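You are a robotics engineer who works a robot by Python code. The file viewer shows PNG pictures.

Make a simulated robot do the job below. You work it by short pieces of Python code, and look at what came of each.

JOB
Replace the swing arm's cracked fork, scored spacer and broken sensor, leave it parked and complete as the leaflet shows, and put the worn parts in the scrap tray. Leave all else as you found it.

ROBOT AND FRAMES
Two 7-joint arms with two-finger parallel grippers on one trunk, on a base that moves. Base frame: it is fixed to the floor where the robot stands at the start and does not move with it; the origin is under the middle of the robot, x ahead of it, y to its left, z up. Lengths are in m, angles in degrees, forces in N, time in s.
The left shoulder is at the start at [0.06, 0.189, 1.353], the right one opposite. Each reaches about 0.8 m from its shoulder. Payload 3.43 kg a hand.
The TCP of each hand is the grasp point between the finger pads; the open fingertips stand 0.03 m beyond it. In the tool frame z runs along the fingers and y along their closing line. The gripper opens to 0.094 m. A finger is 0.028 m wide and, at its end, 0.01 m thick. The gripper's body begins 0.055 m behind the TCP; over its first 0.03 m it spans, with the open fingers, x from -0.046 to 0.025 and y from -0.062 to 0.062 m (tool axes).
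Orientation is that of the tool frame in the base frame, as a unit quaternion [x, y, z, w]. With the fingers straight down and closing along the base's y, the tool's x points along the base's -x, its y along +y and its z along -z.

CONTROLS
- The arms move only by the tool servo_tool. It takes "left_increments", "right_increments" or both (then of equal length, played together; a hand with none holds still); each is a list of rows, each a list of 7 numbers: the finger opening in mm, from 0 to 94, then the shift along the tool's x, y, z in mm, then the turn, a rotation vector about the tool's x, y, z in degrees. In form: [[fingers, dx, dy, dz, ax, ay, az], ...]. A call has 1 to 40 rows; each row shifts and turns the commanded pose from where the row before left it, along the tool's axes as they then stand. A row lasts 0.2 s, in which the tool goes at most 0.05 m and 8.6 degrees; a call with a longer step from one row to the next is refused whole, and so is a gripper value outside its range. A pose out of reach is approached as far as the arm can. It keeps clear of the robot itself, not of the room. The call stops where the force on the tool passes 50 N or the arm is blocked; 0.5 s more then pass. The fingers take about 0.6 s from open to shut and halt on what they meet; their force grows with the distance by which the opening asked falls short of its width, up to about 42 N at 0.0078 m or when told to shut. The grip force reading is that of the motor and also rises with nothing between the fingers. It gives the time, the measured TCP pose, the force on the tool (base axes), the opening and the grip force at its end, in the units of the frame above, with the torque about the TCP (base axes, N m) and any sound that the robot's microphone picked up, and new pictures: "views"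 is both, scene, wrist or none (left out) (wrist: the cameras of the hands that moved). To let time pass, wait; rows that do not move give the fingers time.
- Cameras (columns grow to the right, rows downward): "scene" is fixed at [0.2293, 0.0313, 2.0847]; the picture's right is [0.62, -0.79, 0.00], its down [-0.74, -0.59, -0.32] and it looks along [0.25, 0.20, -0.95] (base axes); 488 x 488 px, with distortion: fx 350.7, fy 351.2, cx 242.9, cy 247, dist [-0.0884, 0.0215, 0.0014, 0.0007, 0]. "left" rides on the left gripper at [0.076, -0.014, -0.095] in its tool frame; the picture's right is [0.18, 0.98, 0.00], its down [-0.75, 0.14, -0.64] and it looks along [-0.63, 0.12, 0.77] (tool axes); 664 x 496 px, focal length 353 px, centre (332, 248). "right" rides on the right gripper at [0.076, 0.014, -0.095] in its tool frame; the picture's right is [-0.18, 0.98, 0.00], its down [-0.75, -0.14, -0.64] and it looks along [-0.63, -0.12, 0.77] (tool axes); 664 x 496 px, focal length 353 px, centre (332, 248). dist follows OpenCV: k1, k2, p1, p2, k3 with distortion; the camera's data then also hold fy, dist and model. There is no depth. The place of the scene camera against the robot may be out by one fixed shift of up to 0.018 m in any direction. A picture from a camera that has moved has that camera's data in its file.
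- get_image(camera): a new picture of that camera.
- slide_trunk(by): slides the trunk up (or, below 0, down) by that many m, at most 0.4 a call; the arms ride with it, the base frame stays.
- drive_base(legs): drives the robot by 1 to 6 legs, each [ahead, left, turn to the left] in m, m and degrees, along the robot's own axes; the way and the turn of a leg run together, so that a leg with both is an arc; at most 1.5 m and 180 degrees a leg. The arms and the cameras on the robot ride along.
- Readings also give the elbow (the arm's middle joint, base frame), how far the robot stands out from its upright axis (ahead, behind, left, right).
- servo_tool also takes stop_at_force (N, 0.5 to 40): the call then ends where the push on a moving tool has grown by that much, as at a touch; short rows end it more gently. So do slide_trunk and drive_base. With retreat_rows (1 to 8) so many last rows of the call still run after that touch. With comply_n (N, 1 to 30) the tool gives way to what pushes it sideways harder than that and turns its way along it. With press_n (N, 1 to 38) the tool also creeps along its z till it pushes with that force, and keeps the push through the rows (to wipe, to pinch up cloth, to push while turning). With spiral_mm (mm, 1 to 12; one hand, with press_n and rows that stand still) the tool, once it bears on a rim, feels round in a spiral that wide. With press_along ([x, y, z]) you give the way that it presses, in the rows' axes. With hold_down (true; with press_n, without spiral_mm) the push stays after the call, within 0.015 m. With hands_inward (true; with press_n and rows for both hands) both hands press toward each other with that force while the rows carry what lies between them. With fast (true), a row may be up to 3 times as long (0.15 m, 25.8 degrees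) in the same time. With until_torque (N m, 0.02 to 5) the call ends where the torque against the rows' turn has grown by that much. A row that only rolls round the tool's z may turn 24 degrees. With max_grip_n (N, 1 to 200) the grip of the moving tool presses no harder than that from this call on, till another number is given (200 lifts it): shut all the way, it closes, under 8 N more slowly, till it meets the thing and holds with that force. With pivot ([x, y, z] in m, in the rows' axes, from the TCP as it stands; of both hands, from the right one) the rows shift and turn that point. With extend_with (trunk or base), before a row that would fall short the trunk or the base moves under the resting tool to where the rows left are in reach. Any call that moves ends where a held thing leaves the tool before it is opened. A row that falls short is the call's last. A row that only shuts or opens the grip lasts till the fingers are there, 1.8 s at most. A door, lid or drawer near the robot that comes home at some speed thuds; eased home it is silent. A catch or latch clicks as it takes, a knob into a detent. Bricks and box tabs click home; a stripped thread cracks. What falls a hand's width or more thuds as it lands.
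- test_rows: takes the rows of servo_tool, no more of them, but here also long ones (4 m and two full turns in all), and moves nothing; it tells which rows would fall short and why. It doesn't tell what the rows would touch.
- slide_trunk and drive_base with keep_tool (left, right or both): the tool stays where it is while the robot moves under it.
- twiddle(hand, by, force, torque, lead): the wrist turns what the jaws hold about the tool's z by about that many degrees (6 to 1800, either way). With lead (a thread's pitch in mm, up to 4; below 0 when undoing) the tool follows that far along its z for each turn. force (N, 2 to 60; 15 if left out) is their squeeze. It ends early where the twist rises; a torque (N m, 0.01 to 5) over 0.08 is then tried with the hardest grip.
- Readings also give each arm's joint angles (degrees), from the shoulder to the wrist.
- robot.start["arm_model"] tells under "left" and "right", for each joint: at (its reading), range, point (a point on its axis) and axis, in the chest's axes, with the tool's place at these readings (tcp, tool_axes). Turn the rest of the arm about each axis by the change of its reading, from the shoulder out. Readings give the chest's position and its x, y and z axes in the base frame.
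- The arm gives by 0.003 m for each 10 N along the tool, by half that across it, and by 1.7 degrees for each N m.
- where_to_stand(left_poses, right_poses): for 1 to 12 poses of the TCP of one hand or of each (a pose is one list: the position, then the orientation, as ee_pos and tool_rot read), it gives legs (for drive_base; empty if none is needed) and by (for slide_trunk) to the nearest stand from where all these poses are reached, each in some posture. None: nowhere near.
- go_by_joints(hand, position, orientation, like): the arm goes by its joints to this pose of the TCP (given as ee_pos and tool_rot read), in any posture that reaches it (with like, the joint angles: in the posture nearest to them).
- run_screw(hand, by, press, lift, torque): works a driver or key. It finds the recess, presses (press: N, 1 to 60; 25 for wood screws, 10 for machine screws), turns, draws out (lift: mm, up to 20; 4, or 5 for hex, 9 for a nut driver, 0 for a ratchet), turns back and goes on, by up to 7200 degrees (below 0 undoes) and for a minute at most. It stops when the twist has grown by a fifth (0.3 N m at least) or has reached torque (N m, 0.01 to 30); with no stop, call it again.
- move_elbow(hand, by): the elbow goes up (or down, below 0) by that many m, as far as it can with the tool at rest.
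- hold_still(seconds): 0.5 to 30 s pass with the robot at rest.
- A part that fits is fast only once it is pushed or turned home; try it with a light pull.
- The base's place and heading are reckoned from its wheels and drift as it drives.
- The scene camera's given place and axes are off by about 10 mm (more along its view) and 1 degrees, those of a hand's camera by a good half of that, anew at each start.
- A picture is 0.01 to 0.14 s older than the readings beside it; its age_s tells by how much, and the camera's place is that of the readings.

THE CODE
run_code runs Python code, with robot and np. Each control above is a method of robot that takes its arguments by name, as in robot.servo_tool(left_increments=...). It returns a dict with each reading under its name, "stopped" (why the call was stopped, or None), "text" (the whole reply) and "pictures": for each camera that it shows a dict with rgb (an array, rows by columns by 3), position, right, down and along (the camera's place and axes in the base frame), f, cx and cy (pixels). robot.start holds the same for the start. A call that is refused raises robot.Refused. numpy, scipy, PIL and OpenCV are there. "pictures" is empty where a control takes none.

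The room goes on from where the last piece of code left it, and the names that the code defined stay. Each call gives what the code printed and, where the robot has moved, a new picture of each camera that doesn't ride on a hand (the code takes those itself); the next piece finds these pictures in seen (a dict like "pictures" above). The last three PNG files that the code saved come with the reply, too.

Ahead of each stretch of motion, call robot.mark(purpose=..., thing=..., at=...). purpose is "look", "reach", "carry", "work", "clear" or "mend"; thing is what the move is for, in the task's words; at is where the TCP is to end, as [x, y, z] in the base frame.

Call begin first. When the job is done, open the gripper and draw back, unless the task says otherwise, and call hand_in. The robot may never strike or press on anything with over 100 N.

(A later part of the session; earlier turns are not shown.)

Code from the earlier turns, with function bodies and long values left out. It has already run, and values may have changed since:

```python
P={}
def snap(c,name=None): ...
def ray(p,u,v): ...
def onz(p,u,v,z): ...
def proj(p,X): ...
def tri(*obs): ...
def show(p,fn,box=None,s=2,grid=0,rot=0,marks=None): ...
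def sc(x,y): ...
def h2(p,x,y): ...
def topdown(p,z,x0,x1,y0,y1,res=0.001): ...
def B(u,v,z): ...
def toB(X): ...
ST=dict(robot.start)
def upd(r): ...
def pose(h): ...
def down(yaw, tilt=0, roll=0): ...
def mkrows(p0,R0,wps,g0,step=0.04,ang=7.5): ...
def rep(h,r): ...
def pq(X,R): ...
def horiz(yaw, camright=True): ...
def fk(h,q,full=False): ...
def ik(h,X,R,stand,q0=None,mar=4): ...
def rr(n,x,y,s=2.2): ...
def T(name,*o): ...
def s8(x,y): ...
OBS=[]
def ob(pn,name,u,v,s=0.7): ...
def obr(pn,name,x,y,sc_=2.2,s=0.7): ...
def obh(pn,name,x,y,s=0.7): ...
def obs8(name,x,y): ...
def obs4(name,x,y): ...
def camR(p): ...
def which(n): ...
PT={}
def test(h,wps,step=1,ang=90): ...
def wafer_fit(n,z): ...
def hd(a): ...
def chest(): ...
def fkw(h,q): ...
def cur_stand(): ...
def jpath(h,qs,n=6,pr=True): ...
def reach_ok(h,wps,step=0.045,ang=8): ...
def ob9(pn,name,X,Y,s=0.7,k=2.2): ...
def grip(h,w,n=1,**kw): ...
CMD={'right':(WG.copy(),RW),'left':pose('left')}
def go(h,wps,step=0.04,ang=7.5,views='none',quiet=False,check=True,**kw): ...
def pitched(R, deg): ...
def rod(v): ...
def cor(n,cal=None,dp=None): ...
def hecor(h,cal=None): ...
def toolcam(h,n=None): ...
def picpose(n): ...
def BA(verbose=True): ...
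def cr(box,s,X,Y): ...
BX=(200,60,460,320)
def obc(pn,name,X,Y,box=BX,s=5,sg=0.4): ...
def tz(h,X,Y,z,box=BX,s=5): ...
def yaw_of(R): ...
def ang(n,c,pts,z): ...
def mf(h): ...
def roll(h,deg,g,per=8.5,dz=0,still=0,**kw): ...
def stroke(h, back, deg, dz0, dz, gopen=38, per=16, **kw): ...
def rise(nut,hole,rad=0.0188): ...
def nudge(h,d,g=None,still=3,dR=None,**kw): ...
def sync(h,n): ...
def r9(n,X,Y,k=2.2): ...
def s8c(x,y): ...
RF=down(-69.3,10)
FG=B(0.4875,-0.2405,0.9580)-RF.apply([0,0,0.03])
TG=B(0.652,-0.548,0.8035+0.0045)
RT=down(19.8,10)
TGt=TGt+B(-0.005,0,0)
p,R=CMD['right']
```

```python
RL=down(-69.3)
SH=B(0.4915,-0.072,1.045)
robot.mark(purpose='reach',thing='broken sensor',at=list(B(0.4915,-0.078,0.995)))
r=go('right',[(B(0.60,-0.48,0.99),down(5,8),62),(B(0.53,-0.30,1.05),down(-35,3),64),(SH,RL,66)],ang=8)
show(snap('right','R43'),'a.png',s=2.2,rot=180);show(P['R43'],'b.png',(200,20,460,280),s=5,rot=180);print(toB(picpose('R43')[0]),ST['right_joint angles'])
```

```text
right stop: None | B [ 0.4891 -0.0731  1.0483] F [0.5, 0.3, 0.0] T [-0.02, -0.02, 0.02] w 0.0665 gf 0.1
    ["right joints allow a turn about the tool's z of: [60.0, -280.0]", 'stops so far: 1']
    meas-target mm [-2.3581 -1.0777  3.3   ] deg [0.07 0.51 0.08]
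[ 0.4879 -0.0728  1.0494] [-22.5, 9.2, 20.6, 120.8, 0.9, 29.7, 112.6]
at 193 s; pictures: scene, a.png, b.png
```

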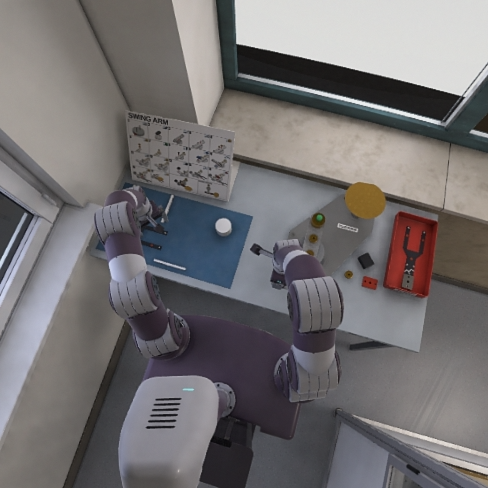

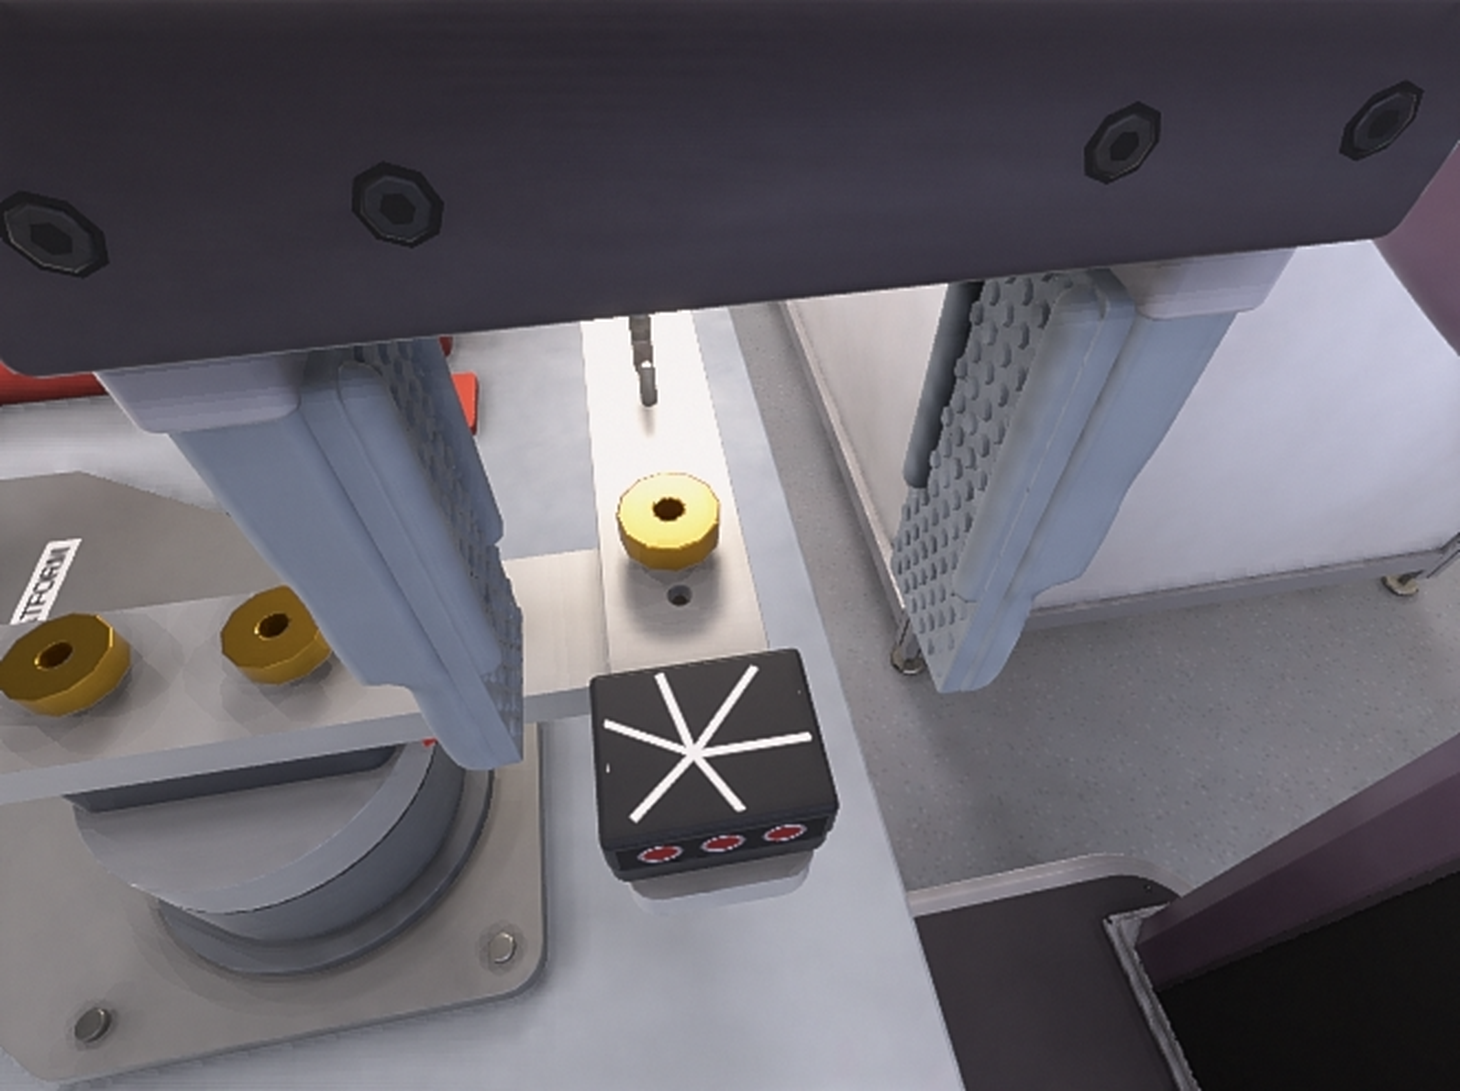

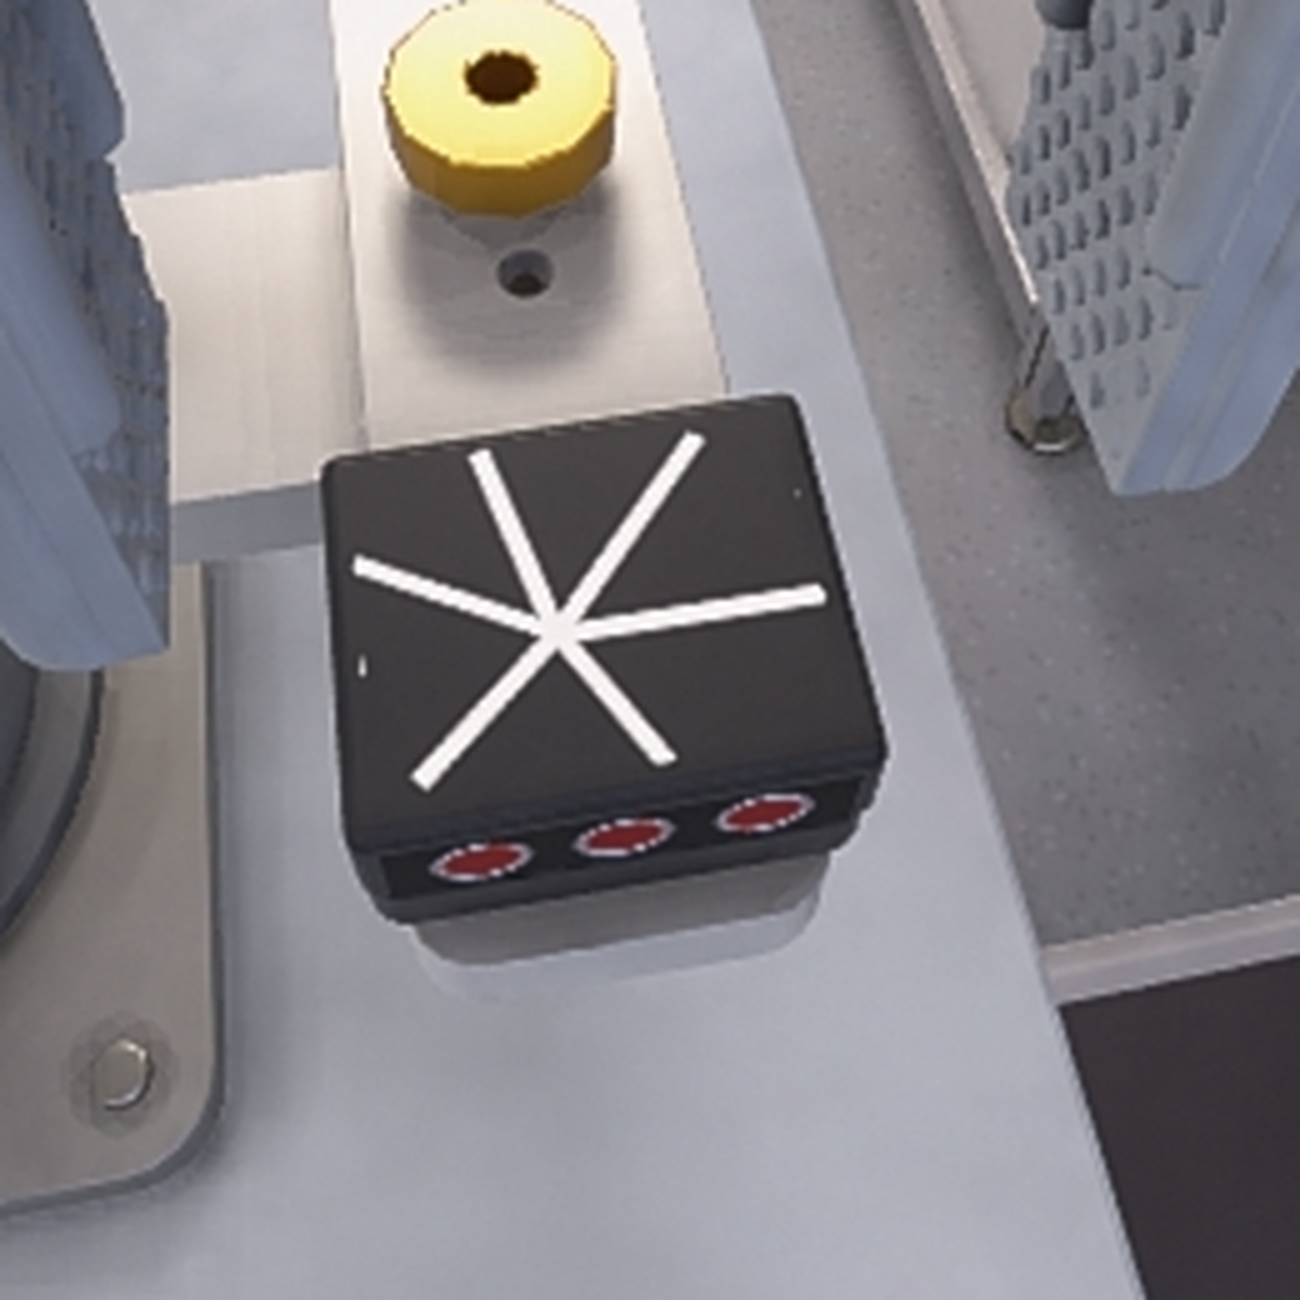

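```python
B2=(200,20,460,280)
obc('R43','lnut',501,77,B2);obc('R43','lh1',526,274,B2);obc('R43','sFL',121,1072,B2,sg=.7);obr('R43','sBL',92,1023);obr('R43','fd1',646,365,s=1)
obc('R43','sp1',695,436,B2,sg=.7);obr('R15','sp1',628,347);obc('R43','sp2',480,453,B2,sg=.7);obr('R15','sp2',692,345);obr('R4','sp2',685,1029);obc('R43','sp3',355,564,B2,sg=.7);obr('R15','sp3',725,324)
obr('R43','hn1',273,624);obr('R43','hn2',55,655)
BA()
for n in('sp1','sp2','sp3','lnut'):print(n,toB(PT[n]))
zs=np.mean([PT[n][2] for n in('sp1','sp2','sp3')])
cs=np.array([toB(onz(cor('R43'),*cr(B2,5,*xy),zs-0.0005)) for xy in((321,462),(797,391),(889,762),(345,848))]);print(cs,cs.mean(0))
print('lh1',toB(onz(cor('R43'),*cr(B2,5,526,274),0.9545)))
p,R=picpose('R43');print(toB(p),(R*RL.inv()).as_rotvec(degrees=True))
```

```text
cost 121.3 606 bad [('R15', 'sp2', array([-0.3,  1.5])), ('R17', 'ch2', array([ 1.9, -0.1])), ('R4', 'sp2', array([-18.9, -21.4]))]
left [-0.0412 -0.2566 -1.5385] [ 0.472   0.1797 -0.0409]
right [-2.0392  0.2711 11.0879] [ 0.863   0.4797 -0.3758]
scene [ -8.2311   4.3663 -10.4493] [-0.5857 -0.7419  0.9212]
odo [ 0.0017 -0.     -0.0012] [-0.0001  0.0006 -0.0023] {'s1': array([ 0.0243,  0.0398, -0.0649]), 's2': array([ 0.0241,  0.0219, -0.0648]), 't1': array([0.0138, 0.0479, 0.0282]), 't2': array([-0.0136,  0.0477,  0.028 ])}
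sp1 [ 0.4775 -0.0918  0.9783]
sp2 [ 0.4998 -0.0934  0.9788]
sp3 [ 0.5129 -0.0842  0.9782]
lnut [ 0.4893 -0.1521  0.9691]
[[ 0.5152 -0.0961  0.978 ]
 [ 0.4659 -0.0952  0.978 ]
 [ 0.4674 -0.0559  0.978 ]
 [ 0.5162 -0.0576  0.978 ]] [ 0.4912 -0.0762  0.978 ]
lh1 [ 0.4898 -0.1316  0.9545]
[ 0.4891 -0.0724  1.0493] [ 0.0386  0.6972 -0.0282]
at 193 s; pictures: none, as the robot has not moved
```

```python
OBS[:]=[o for o in OBS if (o[0],o[1]) not in(('R4','sp2'),('R17','ch2'))];BA(False)
sync('right','R43')
SGp=B(0.4912,-0.0762,0.992)
r=go('right',[(SGp+[0,0,0.02],RL,64,0.02),(SGp,RL,62,0.01)])
show(snap('right','R44'),'a.png',BX,s=4,rot=180)
r=grip('right',0)
show(snap('right','R45'),'b.png',BX,s=5,rot=180)
robot.mark(purpose='carry',thing='broken sensor',at=list(B(0.66,-0.495,0.845)))
r=go('right',[(SGp+[0,0,0.02],RL,0)],step=0.003,stop_at_force=12)
show(snap('right','R46'),'c.png',BX,s=4,rot=180)
```

```text
right stop: None | B [ 0.4929 -0.0776  0.9911] F [1.4, 0.3, 0.4] T [0.0, -0.01, -0.03] w 0.0625 gf 0.1
    ["right joints allow a turn about the tool's z of: [60.0, -280.0]", 'stops so far: 1']
    meas-target mm [ 1.7302 -1.4085 -0.9   ] deg [ 0.09 -0.07  0.17]
right stop: None | B [ 0.4913 -0.0768  0.9915] F [-3.0, -0.4, -0.4] T [-0.01, 0.14, -0.2] w 0.049 gf 42.0
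    ["right joints allow a turn about the tool's z of: [60.0, -280.0]", 'stops so far: 1']
right stop: None | B [ 0.4944 -0.0779  1.0124] F [-1.3, 0.3, -0.5] T [-0.02, -0.01, 0.01] w 0.049 gf 41.7
    ["right joints allow a turn about the tool's z of: [60.0, -280.0]", 'heard: pop', 'stops so far: 1']
    meas-target mm [ 3.2343 -1.687   0.4   ] deg [ 0.06 -0.32  0.4 ]
at 198 s; pictures: scene, a.png, b.png, c.png
```

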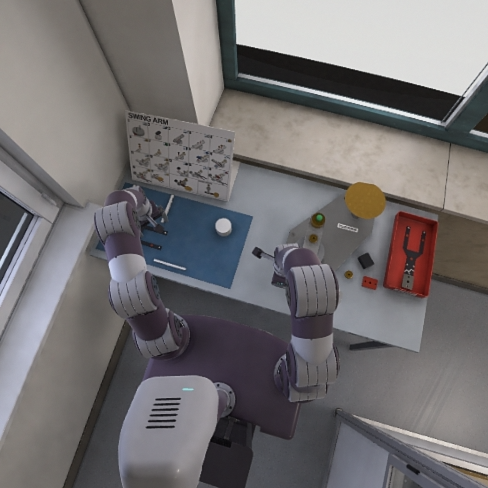

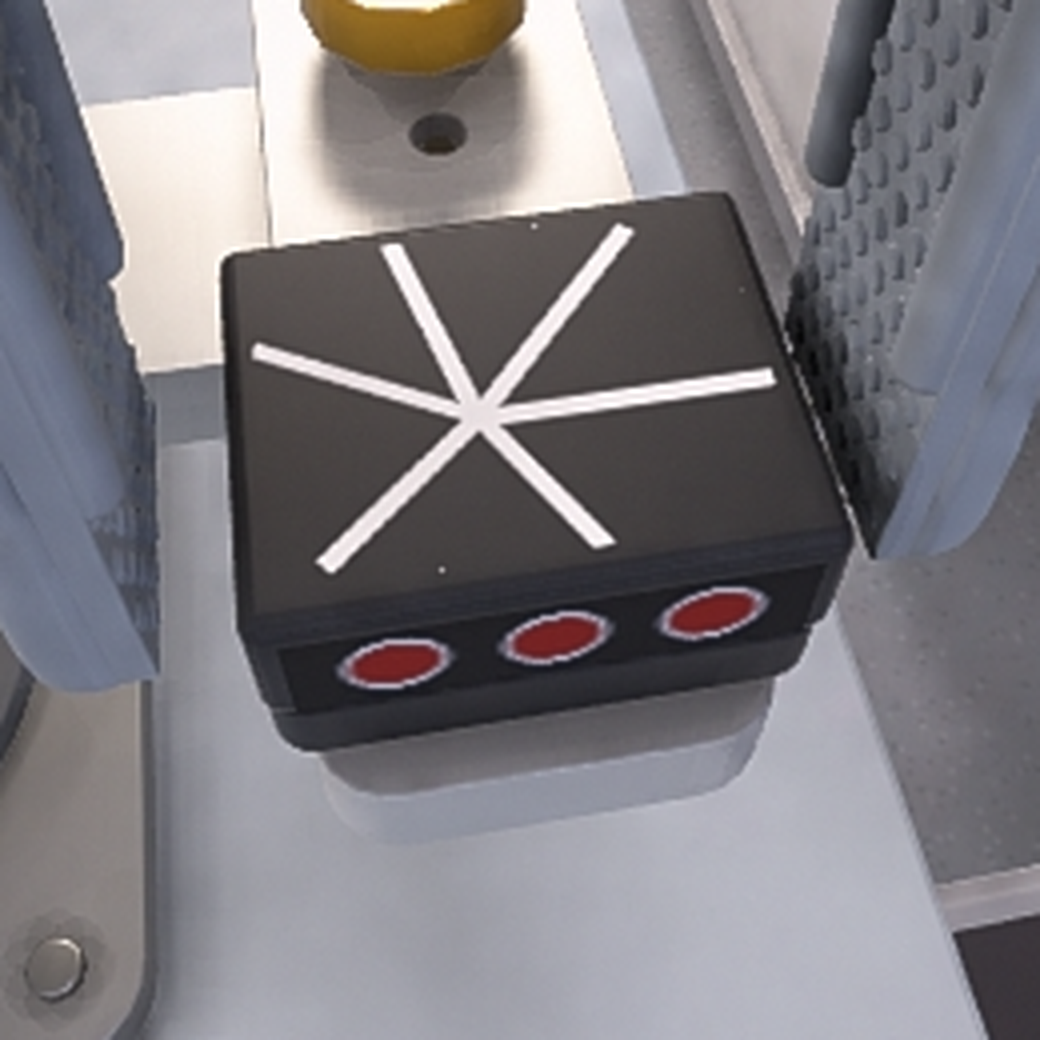

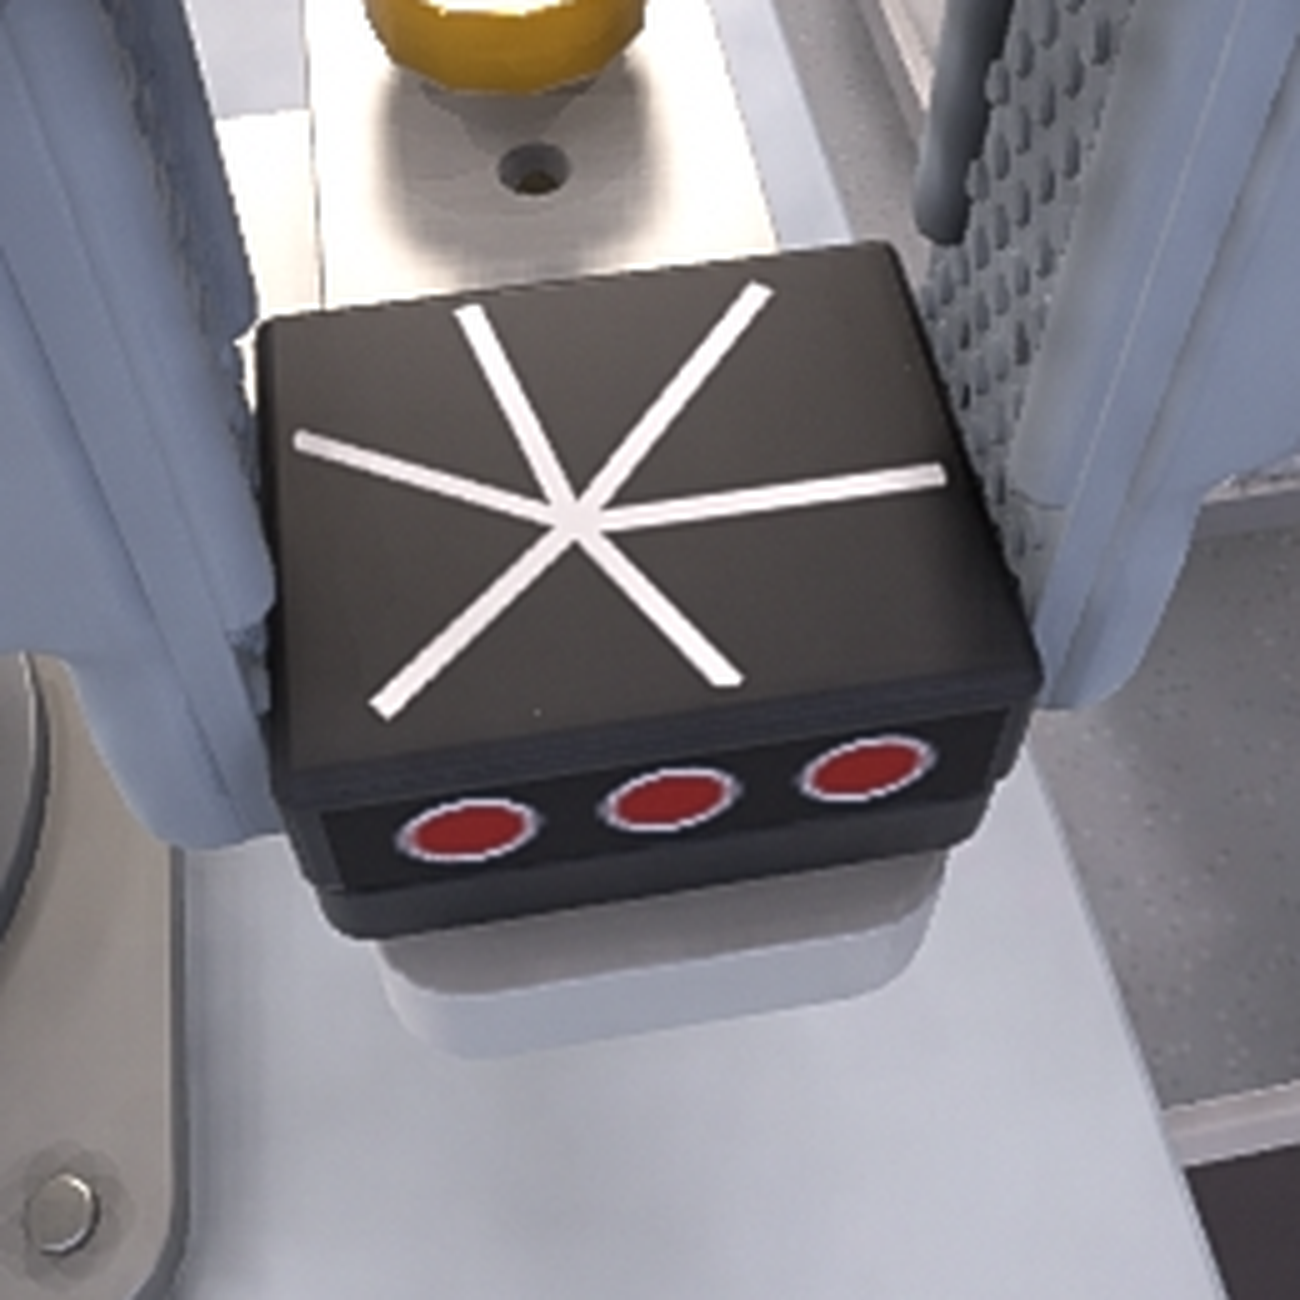

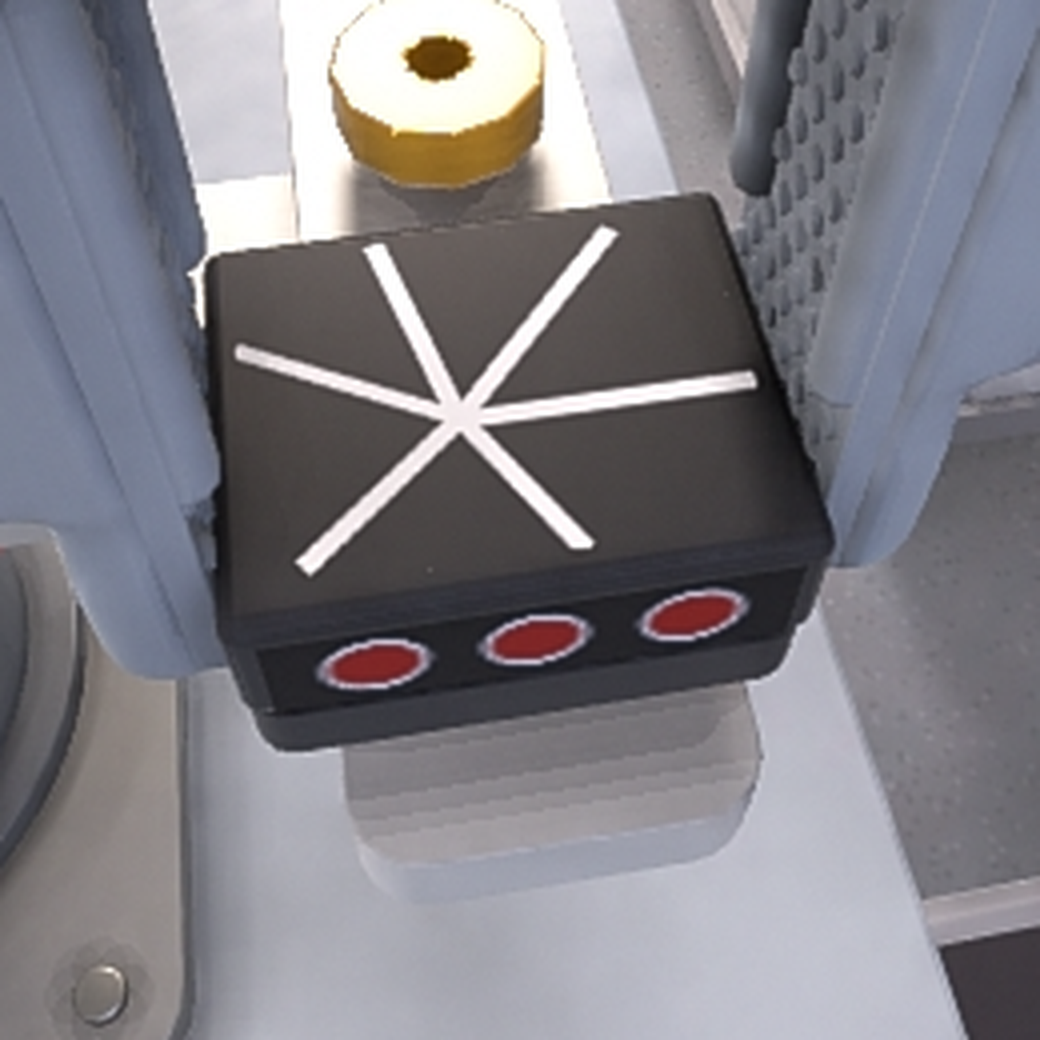

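```python
CMD['right']=(pose('right')[0]*0.5+picpose('R46')[0]*0.5,CMD['right'][1])
TS=B(0.665,-0.497,0.8405);RTS=down(-70,3)
r=go('right',[(B(0.495,-0.09,1.04),RL,0,0.02),(B(0.52,-0.26,1.045),RL,0),(B(0.64,-0.46,0.98),RTS,0),(TS+[0,0,0.06],RTS,0),(TS+[0,0,0.008],RTS,0,0.025)])
r=go('right',[(TS-[0,0,0.008],RTS,0)],step=0.004,stop_at_force=3)
p,R=CMD['right']
robot.mark(purpose='clear',thing='broken sensor',at=list(p+[0,0,0.07]))
r=go('right',[(p,None,60),(p+B(0,0,0.075),None,60,0.025)])
show(snap('right','R47'),'a.png',s=2.2,rot=180)
```

```text
right stop: None | B [ 0.6662 -0.4965  0.8493] F [-0.3, 0.0, -0.3] T [-0.04, -0.03, 0.02] w 0.049 gf 41.3
    ["right joints allow a turn about the tool's z of: [110.0, -230.0]", 'stops so far: 1']
    meas-target mm [1.2499 0.4671 0.8   ] deg [-0.01 -0.21  0.21]
right stop: stopped in row 4 (right hand): the force on the tool changed by as much as was asked; the commanded pose now lies on the row's line, as far along as the tool got | B [ 0.6672 -0.4967  0.8452] F [0.9, -0.1, 0.4] T [-0.02, 0.02, 0.02] w 0.049 gf 41.6
    ["right joints allow a turn about the tool's z of: [110.0, -230.0]", 'stops so far: 1', "stopped in row 4 (right hand): the force on the tool changed by as much as was asked; the commanded pose now lies on the row's line, as far along as the tool got"]
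    meas-target mm [ 2.1599  0.3185 12.7   ] deg [-0.01 -0.21  0.21]
right stop: None | B [ 0.6658 -0.4973  0.9197] F [-0.1, 0.2, 0.4] T [0.02, -0.02, -0.02] w 0.0601 gf 0.1
    ["right joints allow a turn about the tool's z of: [110.0, -230.0]", 'stops so far: 1']
    meas-target mm [-1.337 -0.65  -0.5  ] deg [0. 0. 0.]
at 205 s; pictures: scene, a.png
```

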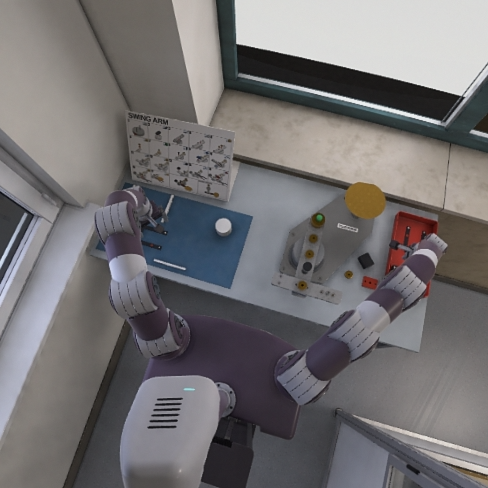

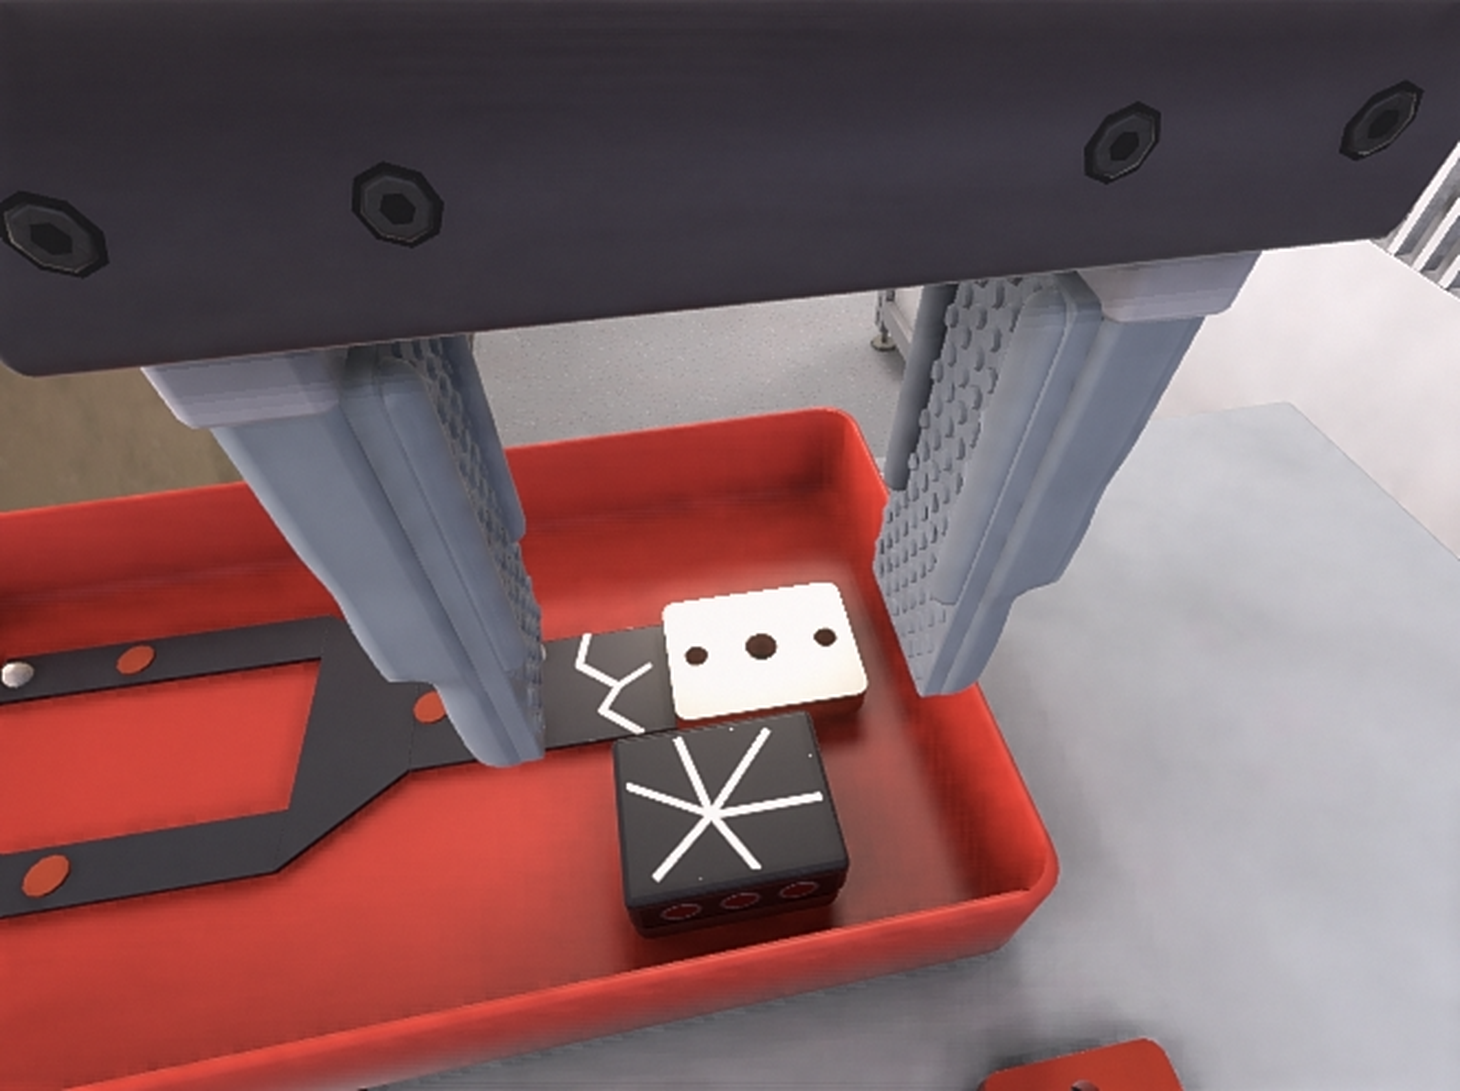

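```python
LN=PT['lnut'].copy();LG=LN+[0,0,0.0185]
robot.mark(purpose='reach',thing='link nut',at=list(LG))
r=go('right',[(B(0.62,-0.44,1.0),RL,54),(B(0.51,-0.25,1.045),RL,48),(LG+[0,0,0.05],down(-80),44)])
show(snap('right','R48'),'a.png',s=2.2,rot=180);print(toB(picpose('R48')[0]),ST['right_joint angles'])
```

```text
right stop: None | B [ 0.4859 -0.1509  1.0393] F [-0.4, 0.3, -0.3] T [0.01, 0.02, 0.01] w 0.0439 gf 0.1
    ["right joints allow a turn about the tool's z of: [60.0, -280.0]", 'stops so far: 1']
    meas-target mm [-3.162   1.4356  1.3208] deg [-0.07 -0.09 -0.02]
[ 0.4857 -0.1499  1.0383] [-7.7, 4.2, 27.0, 122.9, -0.2, 25.7, 109.4]
at 209 s; pictures: scene, a.png
```

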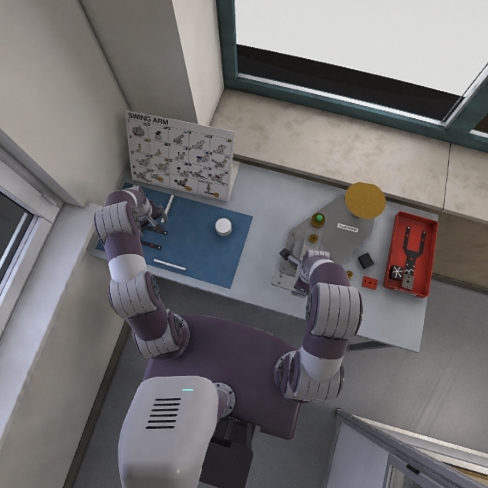

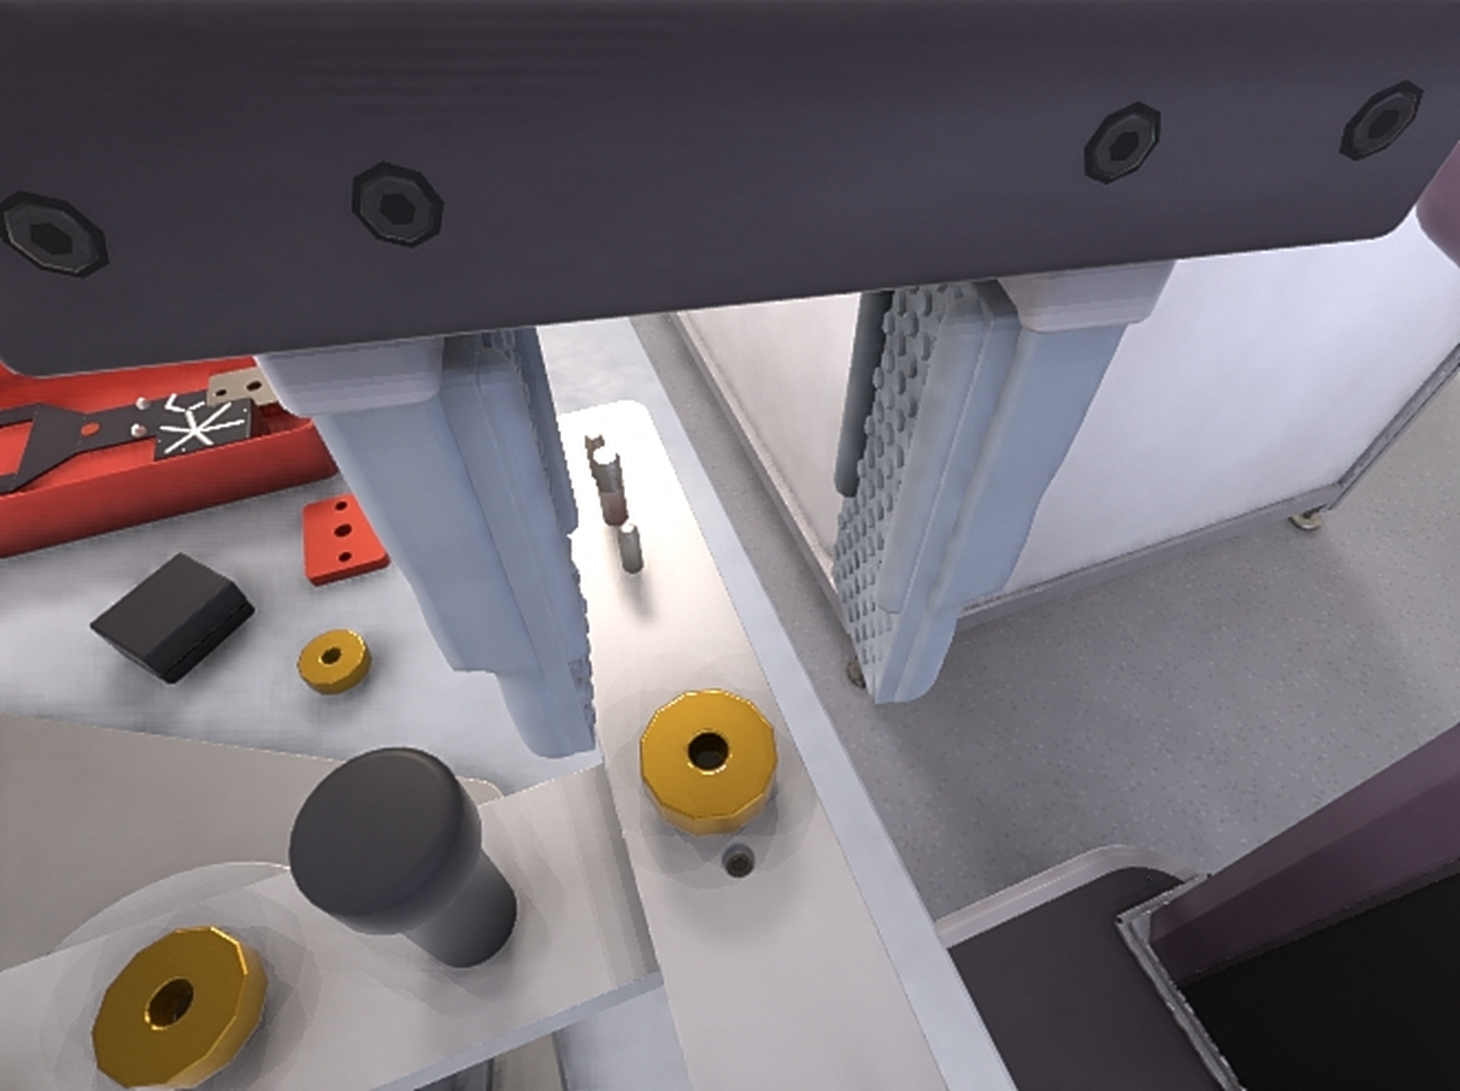

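```python
obr('R48','lnut',708,750,s=.5);obr('R48','lh1',738,860,s=.5);obr('R48','fstud',606,456,s=.8);obr('R48','fd1',629,526,s=.8);obr('R48','hn1',170,1002);obr('R48','n1',331,655);obr('R48','cb1',344,556);obr('R48','cb2',343,530);obr('R48','cb3',341,505)
obc('R45','lh1',534,168);obc('R45','sFL',62,1213,sg=.7);obc('R45','sp1',764,288,sg=.7);obc('R45','sp2',466,308,sg=.7);obc('R45','sp3',295,438,sg=.7)
BA()
for n in('lnut','lh1','lh2','fstud'):print(n,toB(PT[n]))
sync('right','R48');LN=PT['lnut'].copy();LG=LN+[0,0,0.0185]
r=go('right',[(LG+[0,0,0.018],down(-128),40,0.02),(LG,None,40,0.009)],ang=8.4)
show(snap('right','R49'),'a.png',BX,s=5,rot=180);print(toB(picpose('R49')[0]),ST['right_joint angles'])
```

```text
cost 59.6 644 bad []
left [-0.1149  0.0343 -1.43  ] [ 0.5103  0.1936 -0.0442]
right [-2.0116  0.5662 11.2016] [ 0.9087  0.495  -0.392 ]
scene [ -9.2165   4.1262 -10.3286] [-0.5978 -0.7006  0.9475]
odo [ 0.0017 -0.0003 -0.0012] [-0.0002  0.001  -0.0029] {'s1': array([ 0.024 ,  0.0398, -0.0649]), 's2': array([ 0.0239,  0.0219, -0.0648]), 't1': array([0.0137, 0.0478, 0.028 ]), 't2': array([-0.0136,  0.0476,  0.0277])}
lnut [ 0.4892 -0.1523  0.9696]
lh1 [ 0.4895 -0.1336  0.9529]
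lh2 [ 0.4887 -0.1719  0.9537]
fstud [ 0.4871 -0.2375  0.9782]
right stop: None | B [ 0.4914 -0.1534  0.9864] F [-0.2, -0.5, 0.9] T [0.01, 0.03, 0.0] w 0.0399 gf 0.2
    ["right joints allow a turn about the tool's z of: [10.0, -320.0]", 'stops so far: 1']
    meas-target mm [ 2.1874 -1.1452 -1.6778] deg [ 0.16  0.2  -0.3 ]
[ 0.4912 -0.1527  0.985 ] [-7.0, 12.1, 32.1, 119.3, 0.7, 16.6, 156.4]
at 211 s; pictures: scene, a.png
```

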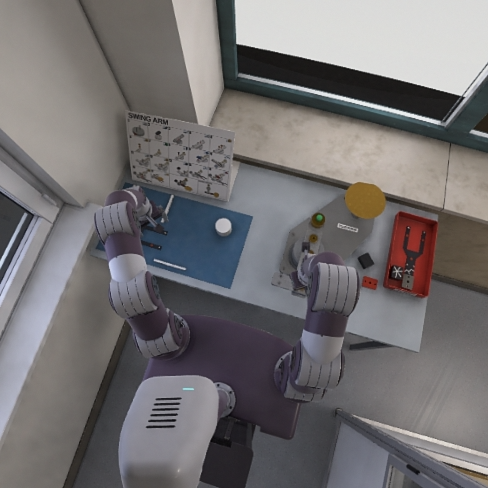

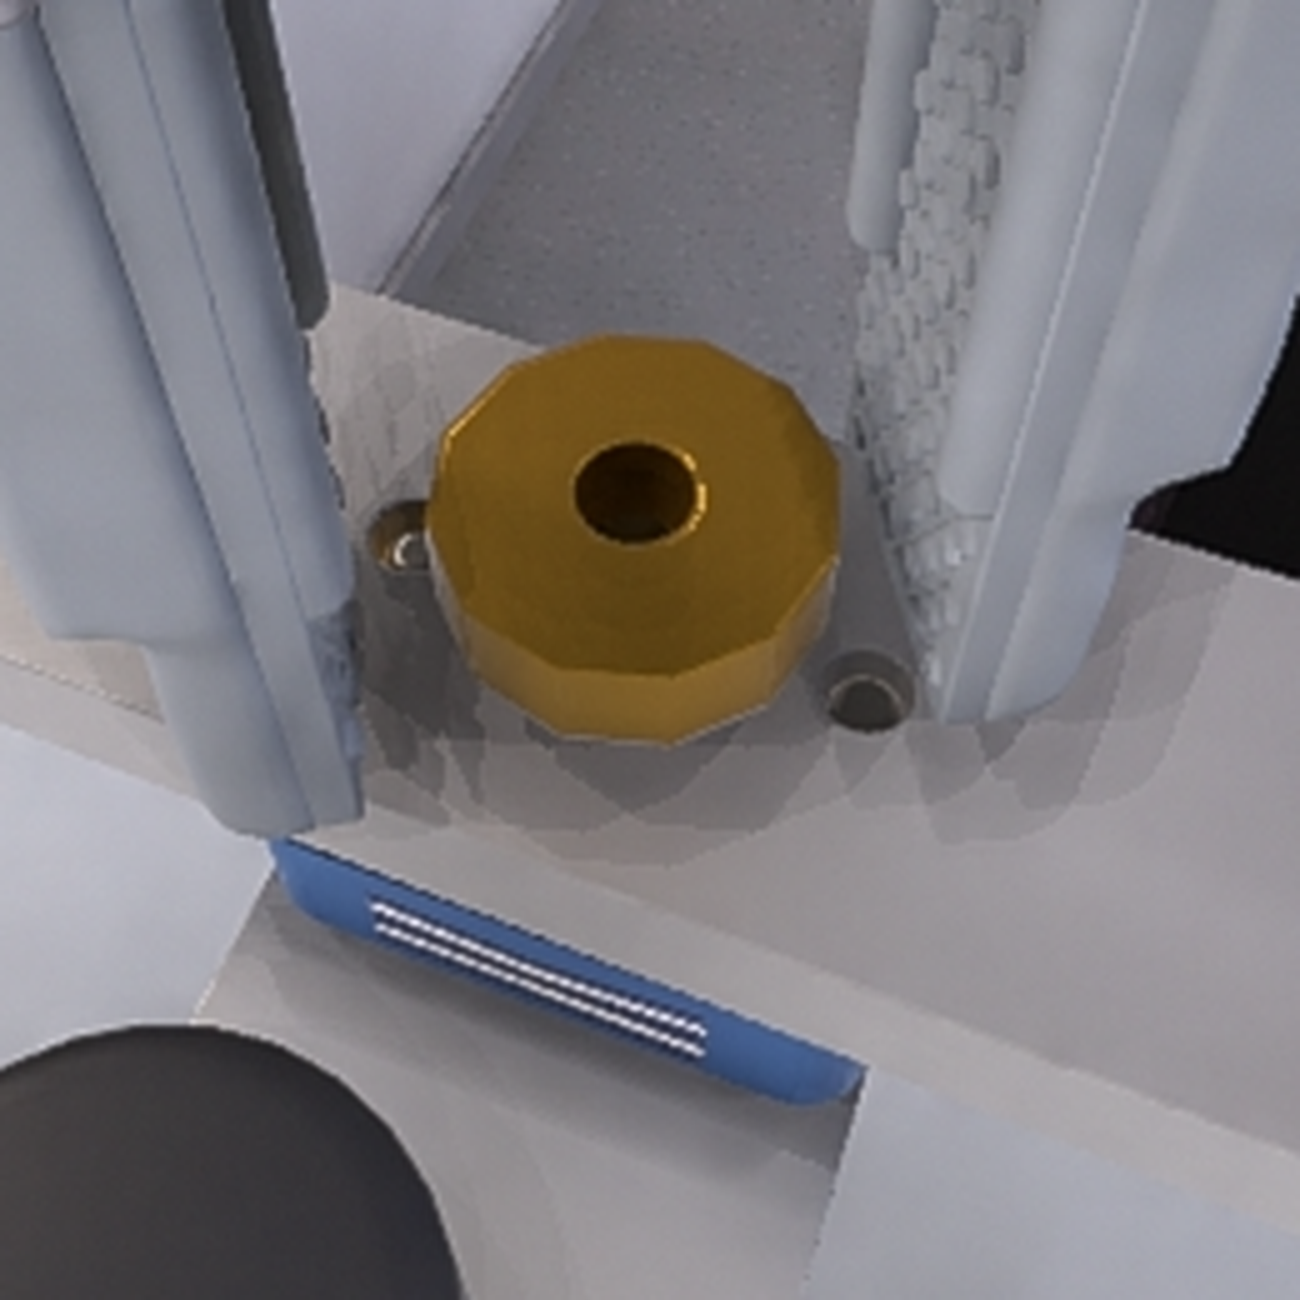

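```python
obc('R49','lnut',636,493);obc('R49','lh1',870,690);obc('R49','lh2',412,538,sg=1.0)
BA();sync('right','R49');p,R=CMD['right'];print(toB(p),R.inv().apply(PT['lnut']-p)*1000)
LN=PT['lnut'].copy();LG=LN+[0,0,0.018]
robot.mark(purpose='work',thing='link nut',at=list(LG))
r=go('right',[(LG,down(-128),37)])
r=grip('right',0)
show(snap('right','R50'),'a.png',BX,s=4,rot=180)
r=roll('right',-60,0,per=7.5,dz=-0.2,until_torque=0.9)
show(snap('right','R51'),'b.png',BX,s=4,rot=180)
```

```text
cost 60.0 656 bad []
left [-0.1111  0.1253 -1.4266] [ 0.517   0.192  -0.0433]
right [-2.0039  0.6572 11.1934] [ 0.917   0.4896 -0.3894]
scene [ -9.2336   3.9221 -10.4477] [-0.6042 -0.7003  0.9495]
odo [ 0.0016 -0.0003 -0.0012] [-0.0002  0.001  -0.0029] {'s1': array([ 0.024 ,  0.0398, -0.065 ]), 's2': array([ 0.0238,  0.0219, -0.0649]), 't1': array([0.0136, 0.0478, 0.0278]), 't2': array([-0.0136,  0.0476,  0.0276])}
[ 0.4908 -0.1528  0.9853] [-1.1085 -1.1441 15.7624]
right stop: None | B [ 0.4891 -0.1535  0.9879] F [0.1, -0.6, -0.3] T [0.0, 0.0, 0.0] w 0.0368 gf 0.1
    ["right joints allow a turn about the tool's z of: [10.0, -320.0]", 'stops so far: 1']
    meas-target mm [-0.1817 -1.2115  0.3877] deg [ 0.41 -0.06  0.21]
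right stop: None | B [ 0.4891 -0.1532  0.9882] F [-1.2, -1.4, -0.6] T [-0.03, 0.01, 0.0] w 0.028 gf 42.2
    ["right joints allow a turn about the tool's z of: [10.0, -320.0]", 'stops so far: 1']
right stop: None | B [ 0.4892 -0.1534  0.9883] F [-0.1, -0.2, -0.2] T [0.03, -0.01, -0.06] w 0.028 gf 41.8
    ["right joints allow a turn about the tool's z of: [70.0, -260.0]", 'stops so far: 1']
    yaw now -67.6 [-7.1, 11.1, 32.6, 119.6, 0.8, 16.7, 95.7] None
at 214 s; pictures: scene, a.png, b.png
```

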